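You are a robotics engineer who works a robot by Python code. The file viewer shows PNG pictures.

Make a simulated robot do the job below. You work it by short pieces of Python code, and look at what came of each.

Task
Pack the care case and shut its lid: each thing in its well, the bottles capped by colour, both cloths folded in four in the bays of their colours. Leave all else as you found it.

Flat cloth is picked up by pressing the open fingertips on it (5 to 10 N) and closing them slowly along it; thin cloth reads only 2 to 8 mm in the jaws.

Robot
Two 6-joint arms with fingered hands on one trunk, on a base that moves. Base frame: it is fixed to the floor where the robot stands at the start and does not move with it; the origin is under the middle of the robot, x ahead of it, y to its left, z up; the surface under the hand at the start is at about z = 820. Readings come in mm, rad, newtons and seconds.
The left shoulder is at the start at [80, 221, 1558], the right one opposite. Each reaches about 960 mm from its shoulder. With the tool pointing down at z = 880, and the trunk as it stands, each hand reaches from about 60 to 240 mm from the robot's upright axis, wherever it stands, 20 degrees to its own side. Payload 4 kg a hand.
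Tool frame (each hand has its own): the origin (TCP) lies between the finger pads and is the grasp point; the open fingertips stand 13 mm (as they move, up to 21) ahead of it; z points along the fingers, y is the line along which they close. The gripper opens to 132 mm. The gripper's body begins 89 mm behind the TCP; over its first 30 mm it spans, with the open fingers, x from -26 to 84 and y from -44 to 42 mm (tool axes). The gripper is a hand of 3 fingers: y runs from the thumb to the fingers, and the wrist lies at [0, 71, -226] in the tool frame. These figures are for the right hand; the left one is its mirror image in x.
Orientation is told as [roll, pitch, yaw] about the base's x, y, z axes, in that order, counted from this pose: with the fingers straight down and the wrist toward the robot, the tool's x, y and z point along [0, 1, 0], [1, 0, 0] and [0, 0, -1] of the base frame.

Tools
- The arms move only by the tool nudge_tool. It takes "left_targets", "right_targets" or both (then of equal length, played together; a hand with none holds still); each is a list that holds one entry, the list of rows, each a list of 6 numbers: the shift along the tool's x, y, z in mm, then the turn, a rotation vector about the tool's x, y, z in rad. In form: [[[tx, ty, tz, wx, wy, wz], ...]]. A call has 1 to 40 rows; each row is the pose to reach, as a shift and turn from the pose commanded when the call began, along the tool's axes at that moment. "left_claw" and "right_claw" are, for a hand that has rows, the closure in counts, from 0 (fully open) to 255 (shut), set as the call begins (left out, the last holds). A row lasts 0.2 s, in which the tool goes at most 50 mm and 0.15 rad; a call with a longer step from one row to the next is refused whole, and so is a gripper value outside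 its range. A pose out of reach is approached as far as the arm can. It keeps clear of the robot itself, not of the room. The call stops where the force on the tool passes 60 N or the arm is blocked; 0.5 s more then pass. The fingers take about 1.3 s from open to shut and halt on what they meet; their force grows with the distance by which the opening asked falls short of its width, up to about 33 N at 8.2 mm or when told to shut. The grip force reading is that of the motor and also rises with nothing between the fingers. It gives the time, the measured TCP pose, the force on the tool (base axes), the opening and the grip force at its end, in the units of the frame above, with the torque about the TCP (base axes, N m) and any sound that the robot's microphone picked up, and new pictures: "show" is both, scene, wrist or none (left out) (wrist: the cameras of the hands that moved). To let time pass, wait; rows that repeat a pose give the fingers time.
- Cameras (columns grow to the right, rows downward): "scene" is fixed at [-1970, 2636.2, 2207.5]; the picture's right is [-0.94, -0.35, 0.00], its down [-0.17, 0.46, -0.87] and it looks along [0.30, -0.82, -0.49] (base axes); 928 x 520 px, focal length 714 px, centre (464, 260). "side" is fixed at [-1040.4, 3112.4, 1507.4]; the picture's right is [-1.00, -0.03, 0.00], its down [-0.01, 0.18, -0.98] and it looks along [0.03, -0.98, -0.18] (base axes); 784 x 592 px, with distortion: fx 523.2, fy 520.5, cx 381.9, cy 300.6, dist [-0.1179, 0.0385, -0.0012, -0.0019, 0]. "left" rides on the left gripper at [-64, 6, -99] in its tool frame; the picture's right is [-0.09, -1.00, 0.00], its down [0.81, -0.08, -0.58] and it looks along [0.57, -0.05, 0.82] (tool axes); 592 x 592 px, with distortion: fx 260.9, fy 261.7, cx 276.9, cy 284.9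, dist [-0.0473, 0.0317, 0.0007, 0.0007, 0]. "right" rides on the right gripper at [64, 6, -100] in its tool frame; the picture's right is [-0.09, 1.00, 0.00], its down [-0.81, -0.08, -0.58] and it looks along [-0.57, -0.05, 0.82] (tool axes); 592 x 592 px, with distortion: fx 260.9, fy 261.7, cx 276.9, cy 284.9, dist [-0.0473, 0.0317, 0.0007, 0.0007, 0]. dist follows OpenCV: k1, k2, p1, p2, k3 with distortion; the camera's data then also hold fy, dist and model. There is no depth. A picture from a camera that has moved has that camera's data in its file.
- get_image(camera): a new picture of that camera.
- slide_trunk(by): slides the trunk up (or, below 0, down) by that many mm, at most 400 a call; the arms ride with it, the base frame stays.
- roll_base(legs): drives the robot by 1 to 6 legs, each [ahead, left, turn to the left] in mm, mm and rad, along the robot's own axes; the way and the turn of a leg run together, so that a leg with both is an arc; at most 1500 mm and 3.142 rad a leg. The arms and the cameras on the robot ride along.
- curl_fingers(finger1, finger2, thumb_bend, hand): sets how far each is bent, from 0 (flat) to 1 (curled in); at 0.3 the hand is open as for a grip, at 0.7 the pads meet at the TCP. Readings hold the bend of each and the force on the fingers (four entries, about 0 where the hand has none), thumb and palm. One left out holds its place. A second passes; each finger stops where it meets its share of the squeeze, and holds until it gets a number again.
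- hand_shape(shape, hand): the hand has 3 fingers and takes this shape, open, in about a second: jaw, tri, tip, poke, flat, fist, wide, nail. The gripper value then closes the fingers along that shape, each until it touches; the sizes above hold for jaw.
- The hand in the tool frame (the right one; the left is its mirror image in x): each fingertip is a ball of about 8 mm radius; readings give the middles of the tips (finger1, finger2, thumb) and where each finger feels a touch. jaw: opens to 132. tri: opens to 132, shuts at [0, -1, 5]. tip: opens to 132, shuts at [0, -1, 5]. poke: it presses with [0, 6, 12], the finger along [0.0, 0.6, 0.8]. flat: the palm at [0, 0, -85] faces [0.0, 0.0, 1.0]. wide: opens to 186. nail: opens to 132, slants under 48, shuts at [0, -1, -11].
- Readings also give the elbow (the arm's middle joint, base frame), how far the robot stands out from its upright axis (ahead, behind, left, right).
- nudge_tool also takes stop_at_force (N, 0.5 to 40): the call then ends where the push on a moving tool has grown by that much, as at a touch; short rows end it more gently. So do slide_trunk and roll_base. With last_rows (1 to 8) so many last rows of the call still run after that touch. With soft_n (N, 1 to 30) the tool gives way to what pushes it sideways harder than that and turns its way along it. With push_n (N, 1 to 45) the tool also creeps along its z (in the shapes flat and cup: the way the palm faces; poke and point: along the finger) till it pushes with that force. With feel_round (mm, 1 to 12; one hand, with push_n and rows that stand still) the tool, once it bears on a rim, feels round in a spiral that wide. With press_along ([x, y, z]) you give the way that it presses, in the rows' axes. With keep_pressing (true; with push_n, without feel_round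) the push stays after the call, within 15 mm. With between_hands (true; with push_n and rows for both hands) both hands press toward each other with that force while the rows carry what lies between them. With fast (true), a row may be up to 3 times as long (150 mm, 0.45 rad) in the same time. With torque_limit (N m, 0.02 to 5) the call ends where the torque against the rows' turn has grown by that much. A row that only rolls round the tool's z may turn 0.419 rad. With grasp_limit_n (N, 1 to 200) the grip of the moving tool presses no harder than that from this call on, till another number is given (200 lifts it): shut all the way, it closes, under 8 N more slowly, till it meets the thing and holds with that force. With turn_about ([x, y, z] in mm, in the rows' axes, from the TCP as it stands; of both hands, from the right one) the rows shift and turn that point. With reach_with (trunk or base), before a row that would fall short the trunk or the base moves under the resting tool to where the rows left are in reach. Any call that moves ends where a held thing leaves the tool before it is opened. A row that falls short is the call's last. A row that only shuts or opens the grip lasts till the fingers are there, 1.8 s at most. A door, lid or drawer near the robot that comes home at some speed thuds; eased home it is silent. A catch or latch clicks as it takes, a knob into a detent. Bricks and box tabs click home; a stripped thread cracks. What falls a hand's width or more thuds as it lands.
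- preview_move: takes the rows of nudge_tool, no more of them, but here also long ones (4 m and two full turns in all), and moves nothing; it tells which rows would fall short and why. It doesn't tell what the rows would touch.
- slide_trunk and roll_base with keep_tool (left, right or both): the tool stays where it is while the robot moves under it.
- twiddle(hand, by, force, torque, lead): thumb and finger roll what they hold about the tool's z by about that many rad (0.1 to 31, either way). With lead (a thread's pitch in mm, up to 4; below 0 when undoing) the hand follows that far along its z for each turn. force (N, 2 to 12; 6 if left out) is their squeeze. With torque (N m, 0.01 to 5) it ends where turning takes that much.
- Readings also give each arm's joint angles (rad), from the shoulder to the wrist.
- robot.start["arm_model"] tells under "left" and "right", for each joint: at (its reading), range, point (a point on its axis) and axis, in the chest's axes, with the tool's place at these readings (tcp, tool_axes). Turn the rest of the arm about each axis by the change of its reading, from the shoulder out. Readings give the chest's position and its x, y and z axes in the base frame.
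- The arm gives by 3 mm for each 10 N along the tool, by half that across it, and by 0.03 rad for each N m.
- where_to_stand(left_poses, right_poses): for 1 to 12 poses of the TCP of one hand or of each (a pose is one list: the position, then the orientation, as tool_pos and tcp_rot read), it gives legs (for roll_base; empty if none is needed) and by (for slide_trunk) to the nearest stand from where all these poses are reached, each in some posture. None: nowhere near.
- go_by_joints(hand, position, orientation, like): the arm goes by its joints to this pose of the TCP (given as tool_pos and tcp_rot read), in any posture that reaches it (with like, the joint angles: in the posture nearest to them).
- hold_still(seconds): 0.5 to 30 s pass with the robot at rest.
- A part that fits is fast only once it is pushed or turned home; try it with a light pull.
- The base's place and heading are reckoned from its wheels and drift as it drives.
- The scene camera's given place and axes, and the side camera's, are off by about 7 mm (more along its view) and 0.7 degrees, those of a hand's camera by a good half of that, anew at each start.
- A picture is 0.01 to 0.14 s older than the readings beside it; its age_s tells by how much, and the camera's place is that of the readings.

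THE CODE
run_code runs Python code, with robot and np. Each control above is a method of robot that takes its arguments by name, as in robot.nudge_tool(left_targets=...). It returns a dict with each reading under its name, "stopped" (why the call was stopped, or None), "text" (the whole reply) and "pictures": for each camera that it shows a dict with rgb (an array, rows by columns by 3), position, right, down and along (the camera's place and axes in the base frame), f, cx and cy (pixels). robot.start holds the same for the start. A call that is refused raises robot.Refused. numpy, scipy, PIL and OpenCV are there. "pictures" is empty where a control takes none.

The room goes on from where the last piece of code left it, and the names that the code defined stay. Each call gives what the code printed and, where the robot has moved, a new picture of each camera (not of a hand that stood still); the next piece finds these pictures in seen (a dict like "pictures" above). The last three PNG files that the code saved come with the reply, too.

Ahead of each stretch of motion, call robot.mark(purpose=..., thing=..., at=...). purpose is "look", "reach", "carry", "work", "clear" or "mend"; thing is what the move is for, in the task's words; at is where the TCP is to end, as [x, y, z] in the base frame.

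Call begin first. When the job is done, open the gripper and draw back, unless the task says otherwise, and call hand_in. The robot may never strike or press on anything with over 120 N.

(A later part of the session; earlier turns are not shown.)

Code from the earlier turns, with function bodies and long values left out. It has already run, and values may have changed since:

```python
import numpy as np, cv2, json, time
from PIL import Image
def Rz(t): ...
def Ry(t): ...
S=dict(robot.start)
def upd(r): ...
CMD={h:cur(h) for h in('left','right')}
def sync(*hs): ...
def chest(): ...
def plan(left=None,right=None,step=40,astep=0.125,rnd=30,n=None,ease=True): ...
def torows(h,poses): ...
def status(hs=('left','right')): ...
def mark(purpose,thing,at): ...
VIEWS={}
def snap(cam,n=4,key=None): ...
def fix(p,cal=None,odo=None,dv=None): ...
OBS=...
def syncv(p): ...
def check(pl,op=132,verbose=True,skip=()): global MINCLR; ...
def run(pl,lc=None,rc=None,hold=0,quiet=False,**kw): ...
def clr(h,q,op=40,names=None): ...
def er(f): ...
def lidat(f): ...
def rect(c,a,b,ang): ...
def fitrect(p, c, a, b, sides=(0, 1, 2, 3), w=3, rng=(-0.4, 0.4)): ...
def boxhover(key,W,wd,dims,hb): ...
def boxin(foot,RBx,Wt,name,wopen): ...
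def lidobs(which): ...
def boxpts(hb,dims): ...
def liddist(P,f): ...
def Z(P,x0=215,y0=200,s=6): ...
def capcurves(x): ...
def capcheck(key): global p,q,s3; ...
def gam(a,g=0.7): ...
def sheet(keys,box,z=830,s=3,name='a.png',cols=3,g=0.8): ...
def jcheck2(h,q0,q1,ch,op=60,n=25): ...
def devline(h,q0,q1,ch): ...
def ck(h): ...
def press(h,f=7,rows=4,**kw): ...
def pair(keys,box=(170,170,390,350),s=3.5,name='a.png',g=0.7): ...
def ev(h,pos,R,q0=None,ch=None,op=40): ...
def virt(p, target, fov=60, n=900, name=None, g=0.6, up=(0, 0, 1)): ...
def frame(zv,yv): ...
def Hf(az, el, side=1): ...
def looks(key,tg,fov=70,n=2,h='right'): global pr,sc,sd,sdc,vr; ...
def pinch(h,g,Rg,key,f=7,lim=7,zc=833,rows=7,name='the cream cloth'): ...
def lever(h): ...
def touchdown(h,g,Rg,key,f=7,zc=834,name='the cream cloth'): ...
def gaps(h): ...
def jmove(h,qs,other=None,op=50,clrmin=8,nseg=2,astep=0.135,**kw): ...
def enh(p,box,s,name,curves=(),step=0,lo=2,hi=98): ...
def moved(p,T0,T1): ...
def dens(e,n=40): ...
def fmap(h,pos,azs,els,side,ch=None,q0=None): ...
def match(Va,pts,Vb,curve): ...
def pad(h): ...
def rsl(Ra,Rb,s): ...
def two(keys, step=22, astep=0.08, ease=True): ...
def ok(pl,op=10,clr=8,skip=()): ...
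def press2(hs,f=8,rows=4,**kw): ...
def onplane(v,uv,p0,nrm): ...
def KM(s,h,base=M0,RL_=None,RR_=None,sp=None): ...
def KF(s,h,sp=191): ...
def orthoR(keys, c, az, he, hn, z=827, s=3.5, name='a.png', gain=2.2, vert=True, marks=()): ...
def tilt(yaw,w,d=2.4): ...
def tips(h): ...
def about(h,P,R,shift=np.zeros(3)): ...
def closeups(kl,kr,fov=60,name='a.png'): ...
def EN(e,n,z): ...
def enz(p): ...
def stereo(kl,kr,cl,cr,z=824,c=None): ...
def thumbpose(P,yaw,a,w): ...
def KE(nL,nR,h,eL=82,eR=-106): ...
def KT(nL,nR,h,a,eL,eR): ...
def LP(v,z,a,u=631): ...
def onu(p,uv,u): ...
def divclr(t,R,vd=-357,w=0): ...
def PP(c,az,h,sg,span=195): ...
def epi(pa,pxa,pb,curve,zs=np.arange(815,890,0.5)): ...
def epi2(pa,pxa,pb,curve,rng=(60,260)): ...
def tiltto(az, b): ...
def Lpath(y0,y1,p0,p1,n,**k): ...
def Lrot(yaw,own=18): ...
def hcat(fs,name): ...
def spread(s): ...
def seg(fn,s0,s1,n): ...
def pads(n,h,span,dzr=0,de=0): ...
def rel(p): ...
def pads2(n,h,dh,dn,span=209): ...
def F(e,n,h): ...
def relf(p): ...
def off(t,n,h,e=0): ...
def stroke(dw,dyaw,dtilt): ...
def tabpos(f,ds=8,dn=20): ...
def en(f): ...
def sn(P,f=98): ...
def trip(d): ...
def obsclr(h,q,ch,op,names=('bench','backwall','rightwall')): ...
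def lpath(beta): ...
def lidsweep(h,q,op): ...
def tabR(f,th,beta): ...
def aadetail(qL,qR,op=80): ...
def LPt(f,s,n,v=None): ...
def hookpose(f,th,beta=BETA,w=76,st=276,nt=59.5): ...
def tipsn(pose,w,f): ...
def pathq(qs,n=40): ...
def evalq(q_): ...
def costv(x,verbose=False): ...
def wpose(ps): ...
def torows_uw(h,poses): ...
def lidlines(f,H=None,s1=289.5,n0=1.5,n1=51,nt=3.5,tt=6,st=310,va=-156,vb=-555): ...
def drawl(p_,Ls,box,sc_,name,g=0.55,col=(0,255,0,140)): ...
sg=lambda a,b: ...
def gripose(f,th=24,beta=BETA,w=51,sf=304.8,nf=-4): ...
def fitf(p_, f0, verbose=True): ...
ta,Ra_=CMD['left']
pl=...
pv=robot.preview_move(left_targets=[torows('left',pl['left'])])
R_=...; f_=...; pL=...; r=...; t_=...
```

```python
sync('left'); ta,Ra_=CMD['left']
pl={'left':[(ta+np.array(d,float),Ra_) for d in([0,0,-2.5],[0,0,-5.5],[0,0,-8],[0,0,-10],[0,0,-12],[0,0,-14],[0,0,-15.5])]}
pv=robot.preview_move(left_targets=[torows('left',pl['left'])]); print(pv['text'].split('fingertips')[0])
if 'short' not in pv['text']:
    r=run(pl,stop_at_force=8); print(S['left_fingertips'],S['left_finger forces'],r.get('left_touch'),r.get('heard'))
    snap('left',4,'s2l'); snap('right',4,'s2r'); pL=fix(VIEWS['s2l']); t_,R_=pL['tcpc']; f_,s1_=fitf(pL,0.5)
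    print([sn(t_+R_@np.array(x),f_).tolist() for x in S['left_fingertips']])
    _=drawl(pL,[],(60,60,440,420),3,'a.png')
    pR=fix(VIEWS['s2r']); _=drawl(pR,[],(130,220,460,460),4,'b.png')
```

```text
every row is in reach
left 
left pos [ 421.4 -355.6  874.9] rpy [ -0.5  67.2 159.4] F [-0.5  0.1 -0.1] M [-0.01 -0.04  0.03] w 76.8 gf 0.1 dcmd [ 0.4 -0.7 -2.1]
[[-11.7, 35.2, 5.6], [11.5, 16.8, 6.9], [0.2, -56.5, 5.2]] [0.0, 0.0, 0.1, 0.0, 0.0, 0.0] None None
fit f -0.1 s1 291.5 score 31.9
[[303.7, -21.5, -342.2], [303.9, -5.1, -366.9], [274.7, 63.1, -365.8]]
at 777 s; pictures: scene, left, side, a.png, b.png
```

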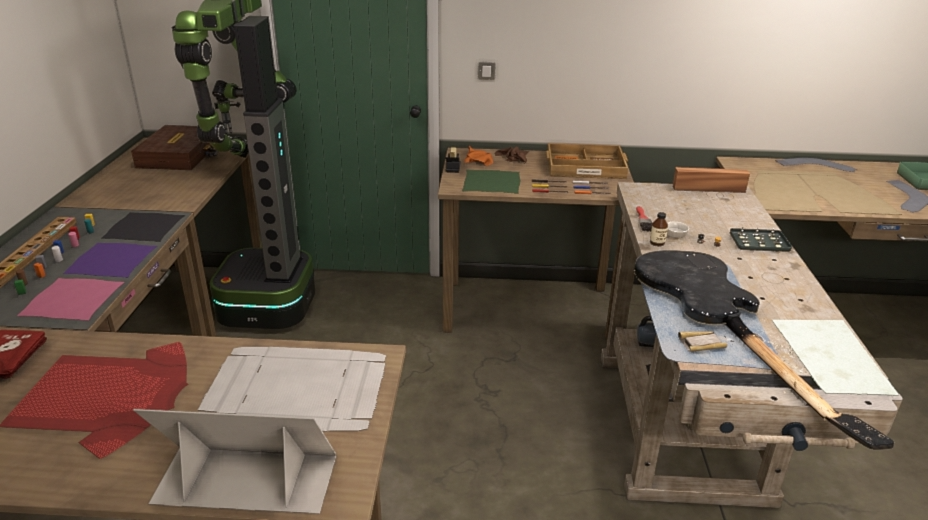

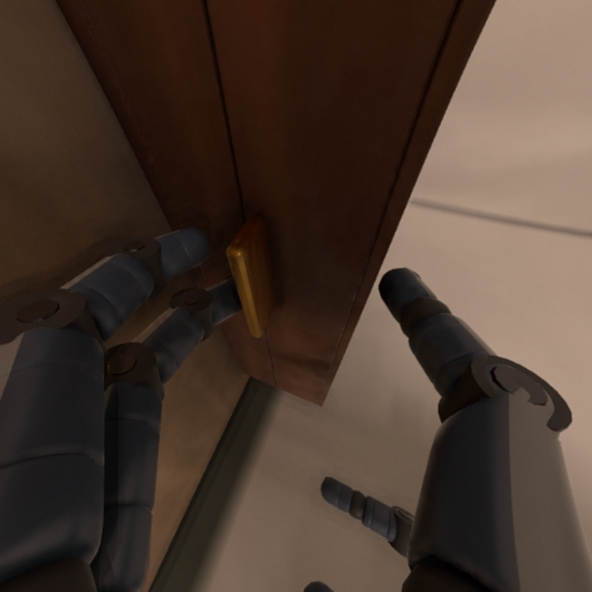

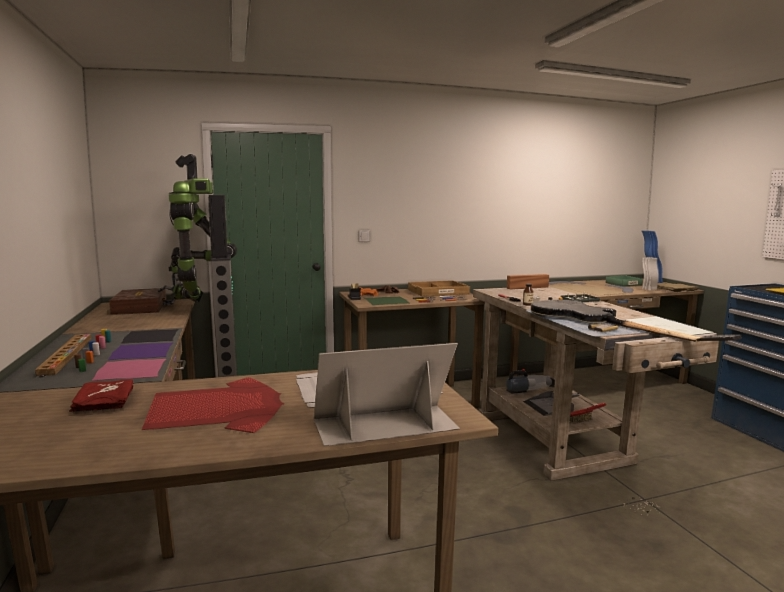

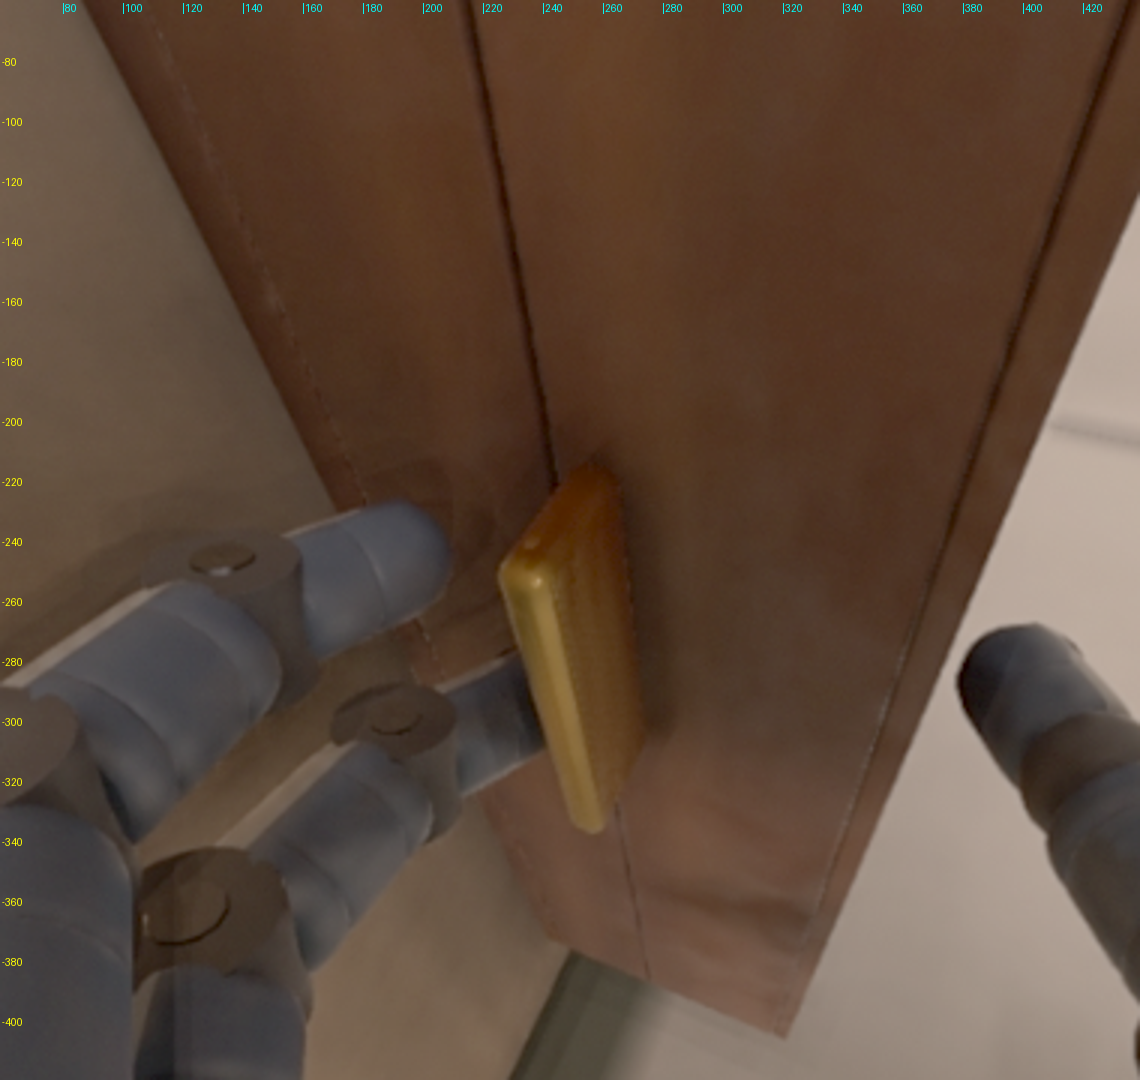

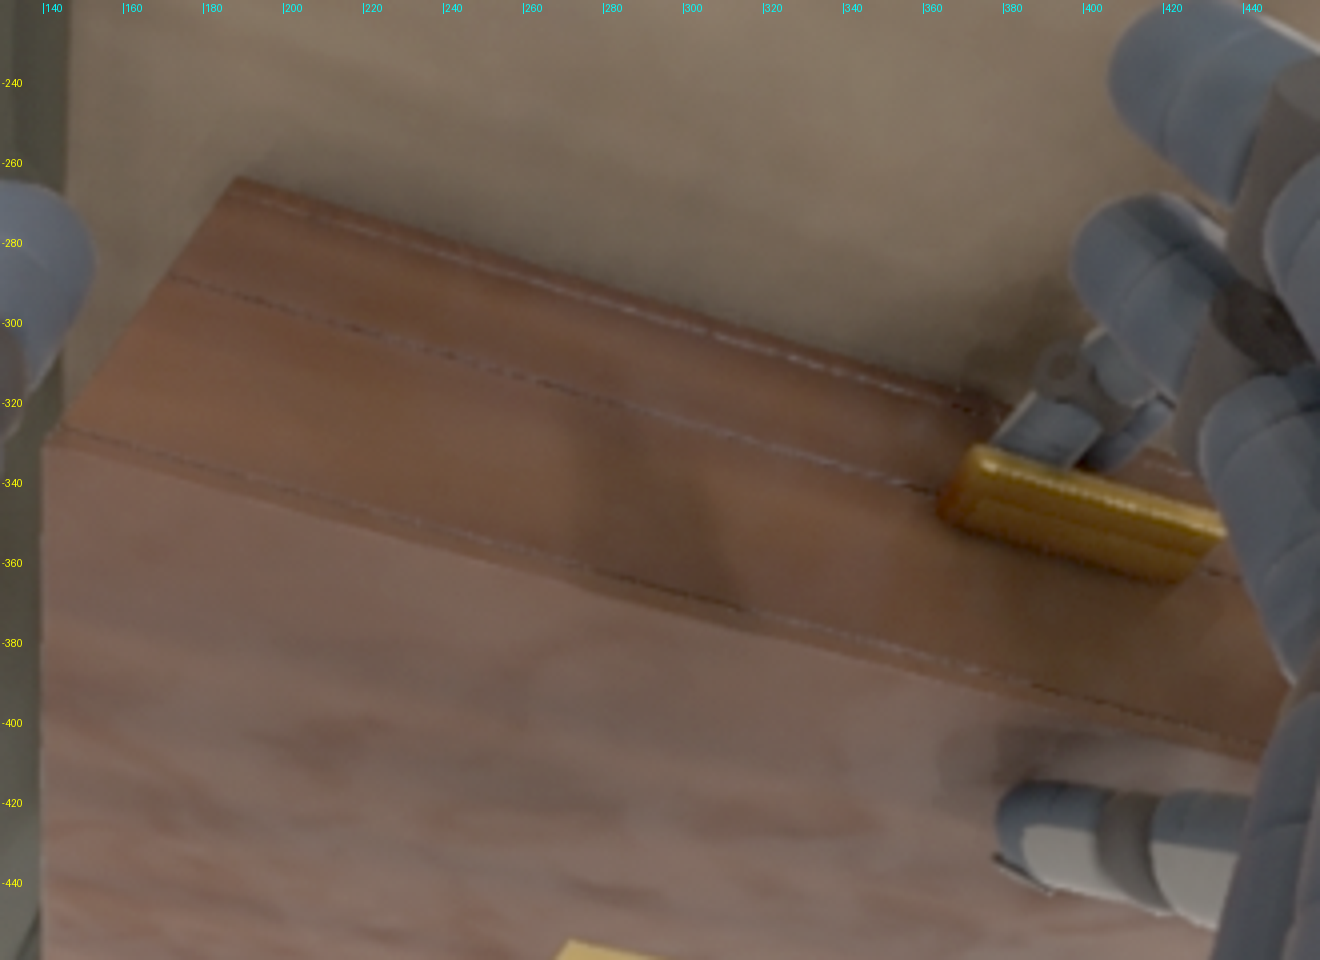

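```python
sync(); ta,Ra_=CMD['left']
OBS['case']=([429,-560,818],[722,-154,914]); OBS.pop('bottles',None)
w1=[(ta+[-30,4,0.5],Ra_),(ta+[-46,25,45],Ra_)]
p1=plan(left=w1,step=22,rnd=10)
save_=CMD['left']; CMD['left']=p1['left'][-1]; p2=plan(left=[(ta+[-60,120,85],Ra_)],step=35); CMD['left']=save_
allp={'left':p1['left']+p2['left']}
res=check(allp,op=80,skip=('case',)); print(MINCLR, obsclr('left',res['left'][len(p1['left'])-1][0],chest(),132))
pv=robot.preview_move(left_targets=[torows('left',allp['left'])]); print(pv['text'].split('fingertips')[0])
if 'short' not in pv['text'] and MINCLR>5 and max(e for q_,e in res['left'])<0.01:
    mark('clear','the lid',allp['left'][-1][0]+[0,0,95])
    r=run(p1,quiet=True)
    if not r['stopped']: r=run(p2,lc=0)
    if not r['stopped']:
        r=upd(robot.slide_trunk(by=95)); print(r['stopped'],r.get('heard')); sync(); status()
```

```text
left 11 rows; ikerr 0.124 margin 0.00 dq 0.10 qend [-1.87 -0.37  1.71 -1.85 -1.67 -1.36] {'bench': (1, 'fing', 0)}
 arm-arm (71, 'body', 'fing', 0)
30.34079990103919 {'backwall': 457, 'rightwall': 247, 'bench': 87}
left hand would fall short: row 9, 10, 11 (row 9: joint 1 at its end (1 is at the shoulder); short by 25.0 mm and 0.0 rad; no clear posture reaches the last pose from here; it does with the base 0.0 mm ahead and 100.0 to the left; it does with the tool turned by [-0.157, -0.367, -0.349] rad about the base axes; with reach_with the robot looks for a place from which the rows are in reach)
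left
at 777 s; pictures: scene, side
```

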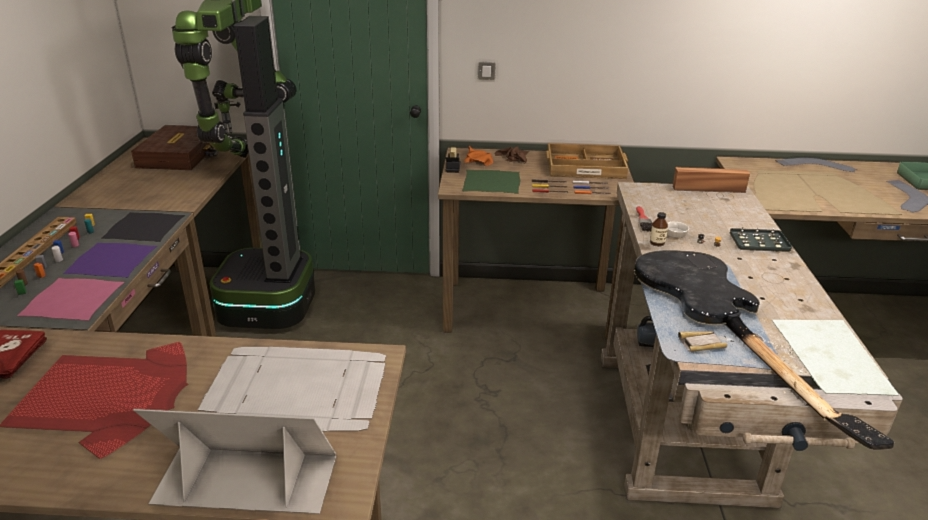

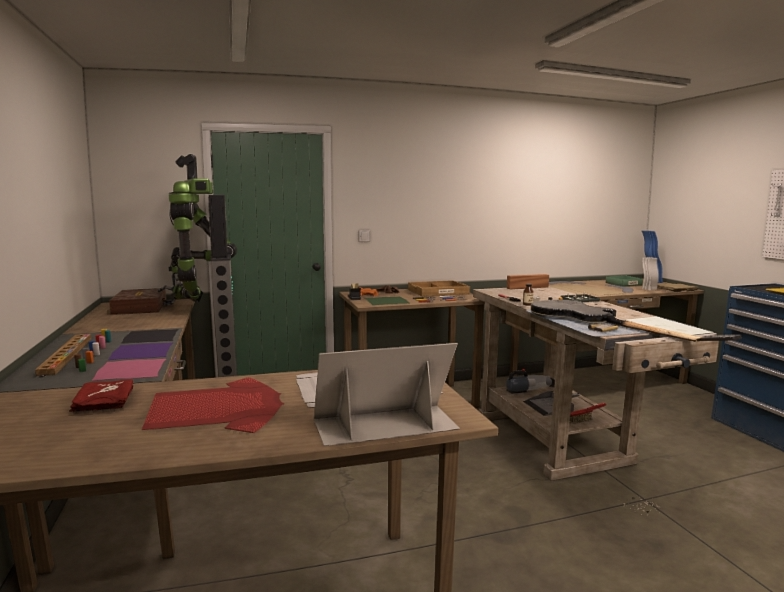

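```python
w1=[(ta+[-30,3,0.5],Ra_),(ta+[-44,15,45],Ra_)]
p1=plan(left=w1,step=22,rnd=10)
save_=CMD['left']; CMD['left']=p1['left'][-1]; p2=plan(left=[(ta+[-55,85,80],Rz(np.radians(-18))@Ry(np.radians(12))@Ra_)],step=35); CMD['left']=save_
allp={'left':p1['left']+p2['left']}
res=check(allp,op=80,skip=('case',)); print(MINCLR,[clr('left',q_,132,('case','bench')) for q_,e in res['left'][len(p1['left'])-1:]])
pv=robot.preview_move(left_targets=[torows('left',allp['left'])]); print(pv['text'].split('fingertips')[0])
if 'short' not in pv['text'] and MINCLR>5 and max(e for q_,e in res['left'])<0.01:
    mark('clear','the lid',allp['left'][-1][0]+[0,0,95])
    r=run(p1,quiet=True)
    if not r['stopped']: r=run(p2,lc=0,hold=1)
    if not r['stopped']:
        r=upd(robot.slide_trunk(by=95)); print(r['stopped'],r.get('heard')); sync(); status()
```

```text
left 12 rows; ikerr 0.000 margin 0.08 dq 0.14 qend [-1.75 -0.5   1.91 -1.76 -1.13 -1.27] {'bench': (1, 'fing', 0)}
 arm-arm (71, 'body', 'fing', 0)
30.08580703480679 [{'bench': 22, 'case': 61}, {'bench': 27, 'case': 63}, {'bench': 36, 'case': 67}, {'bench': 44, 'case': 71}, {'bench': 53, 'case': 75}, {'bench': 60, 'case': 77}, {'bench': 63, 'case': 78}]
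every row is in reach
left 
left pos [ 365.6 -270.4  955.3] rpy [  7.   55.4 148.2] F [ 0.1  0.9 -0.1] M [-0.01  0.    0.  ] w 131.1 gf 0.1 dcmd [-0.8  0.2  0.4]
None None
left pos [ 367.  -267.4 1051.2] rpy [  7.1  55.6 148.3] F [-0.9 -0.1 -0.7] M [0.01 0.01 0.02] w 131.1 gf 0.1 dcmd [0. 0. 0.]
right pos [ 342.7 -483.9 1033.9] rpy [  1.4   3.8 112.1] F [-1.1  0.2  0.8] M [-0.01 -0.01  0.03] w 112.2 gf 0.1 dcmd [0. 0. 0.]
at 782 s; pictures: scene, right, left, side
```

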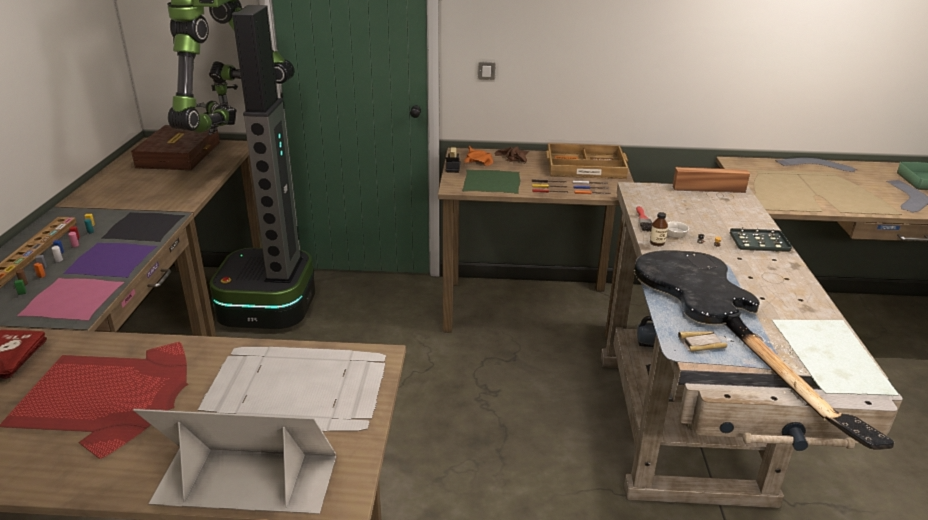

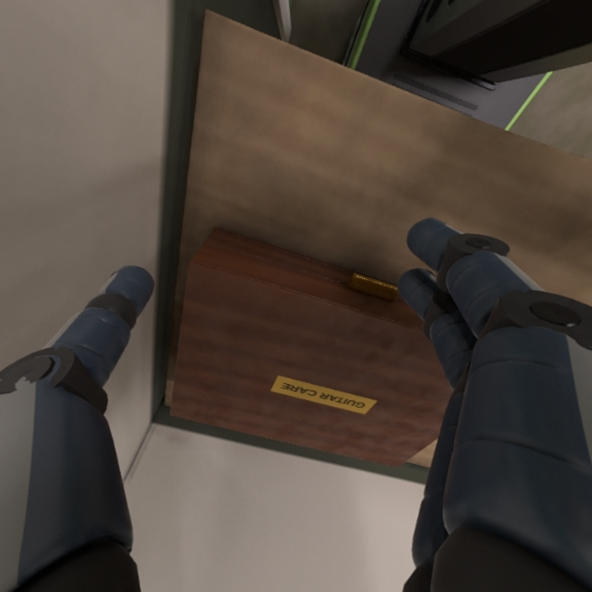

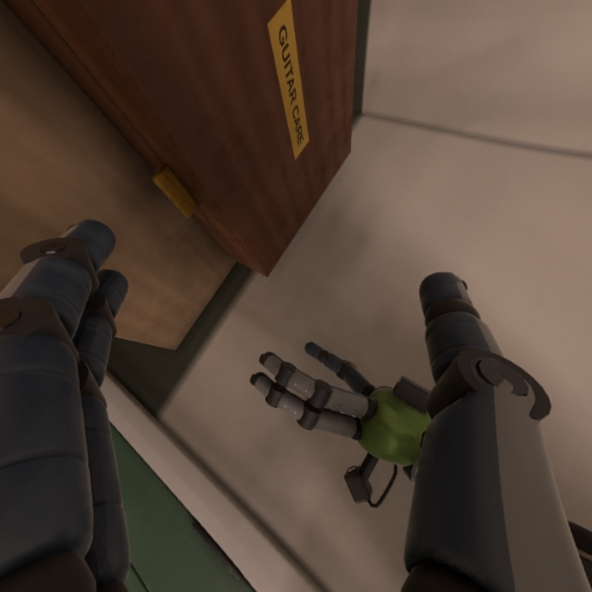

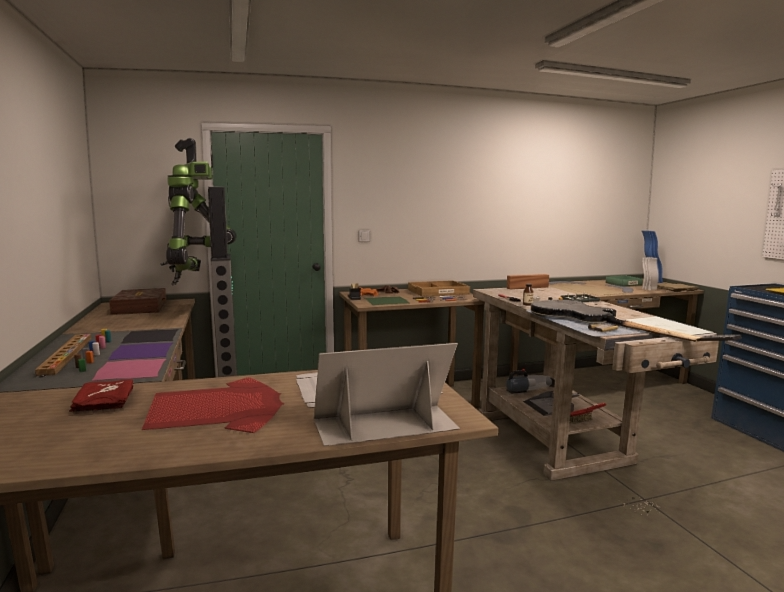

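```python
sc=snap('scene',6); sd=snap('side',6)
st=robot.start['pictures']; print(list(st.keys()))
A0=st['scene']['rgb'].astype(float); A1=sc['rgb'].astype(float)
g_=A0[300:,300:].mean((0,1))/A1[300:,300:].mean((0,1)); Df=np.abs(cv2.GaussianBlur(A0,(0,0),0.8)-cv2.GaussianBlur(A1*g_,(0,0),0.8)).max(2)
Image.fromarray(np.vstack([A0,np.repeat(np.clip(Df*6,0,255)[...,None],3,2)]).astype(np.uint8)).resize((1392,1560),Image.BICUBIC).save('a.png')
cr=lambda A: np.array(Image.fromarray(np.clip(255*(A[90:340,0:270]/255.)**0.7,0,255).astype(np.uint8)).resize((864,800),Image.BICUBIC))
Image.fromarray(np.hstack([cr(A0),cr(A1)])).save('b.png')
pL=fix(snap('left',4,'endL')); pR=fix(snap('right',4,'endR'))
_=drawl(pR,lidlines(0,s1=291.5,n0=0.4,n1=50.3,nt=4,st=310.5),(150,200,470,480),4,'c.png')
```

```text
['scene', 'right', 'left', 'side']
at 782 s; pictures: a.png, b.png, c.png
```

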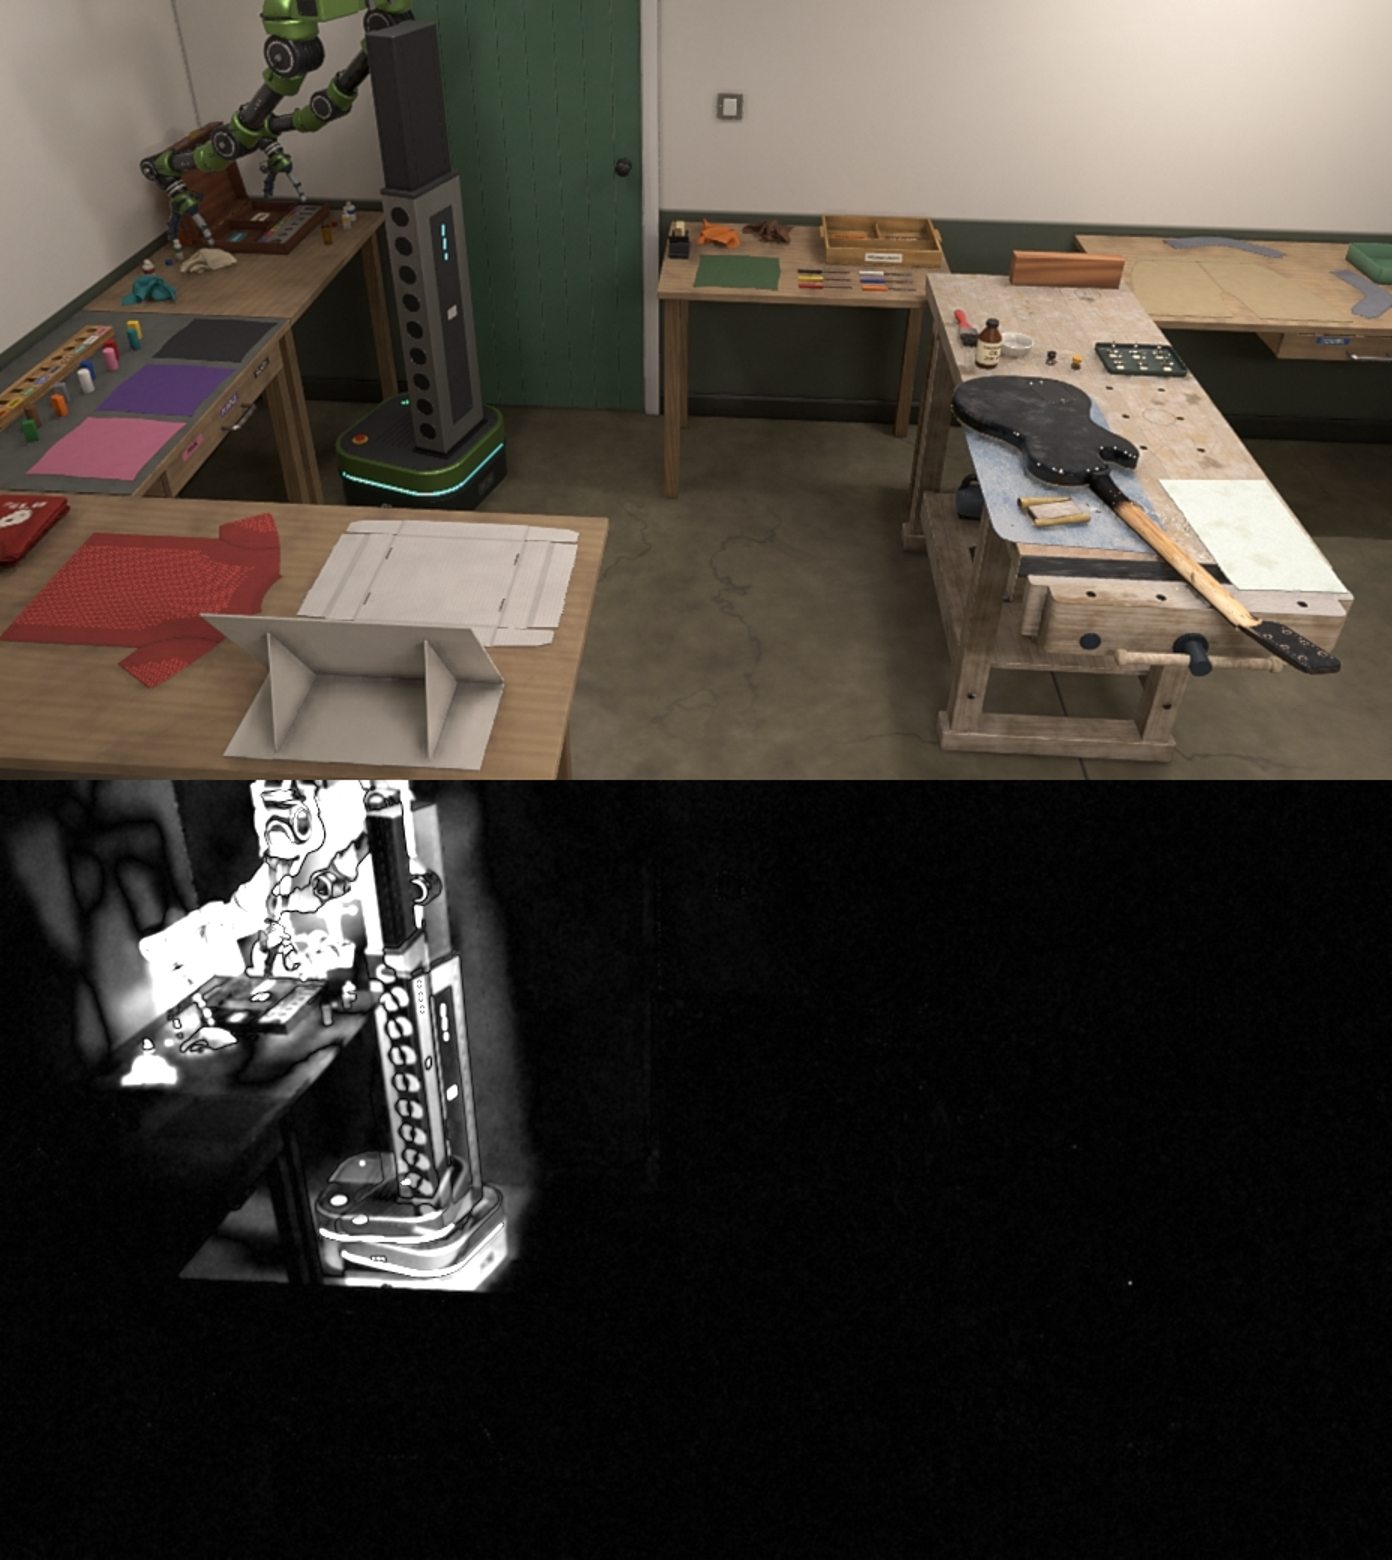

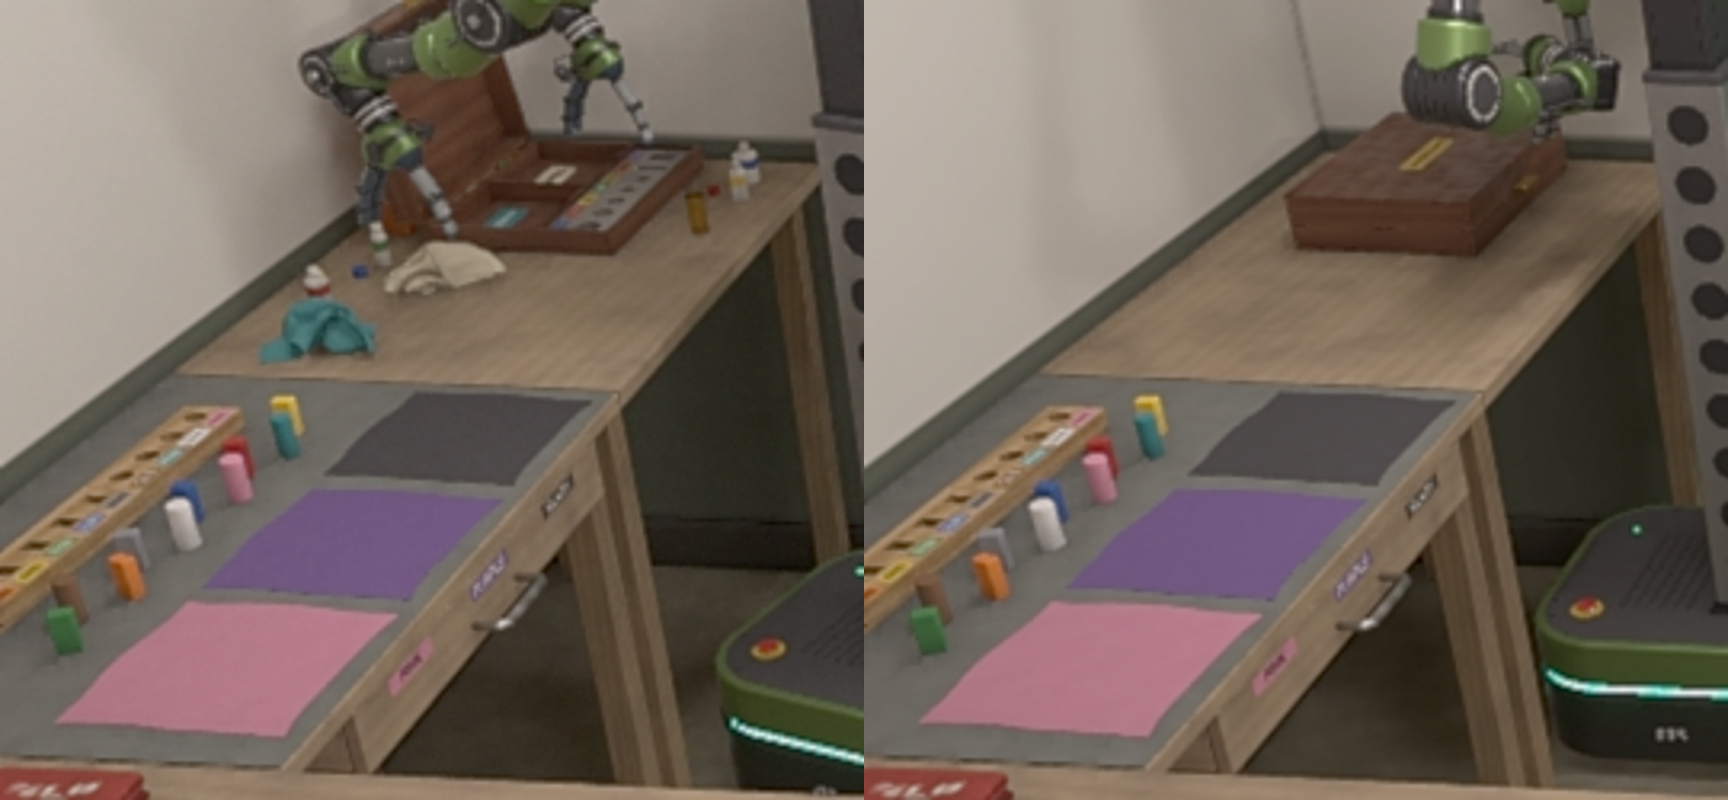

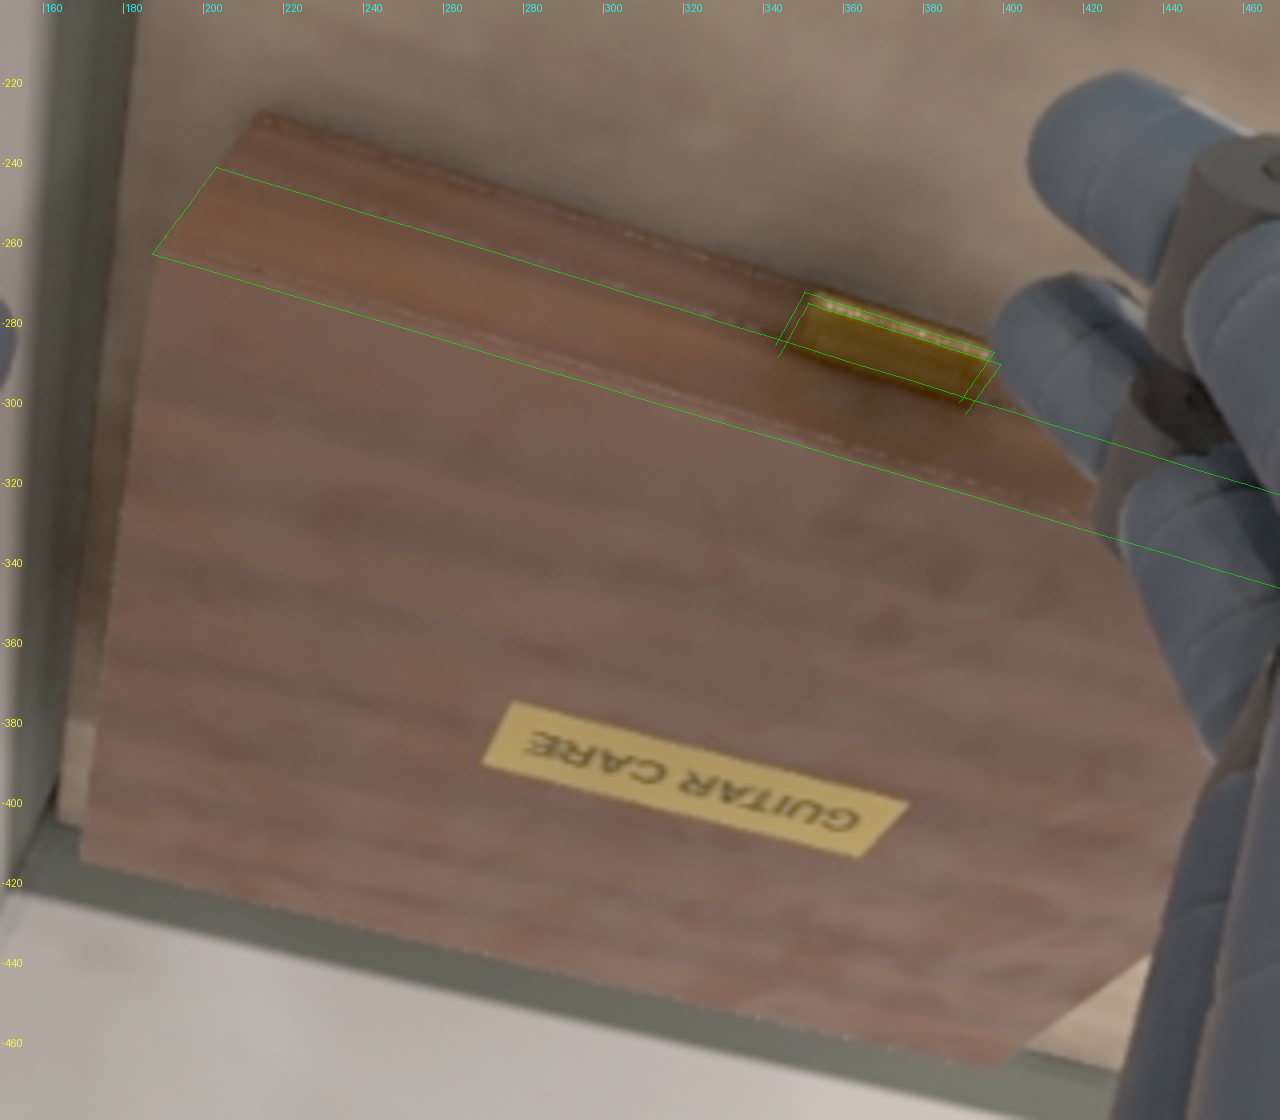

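Request:
hand_in()

```text
Handed in.
```

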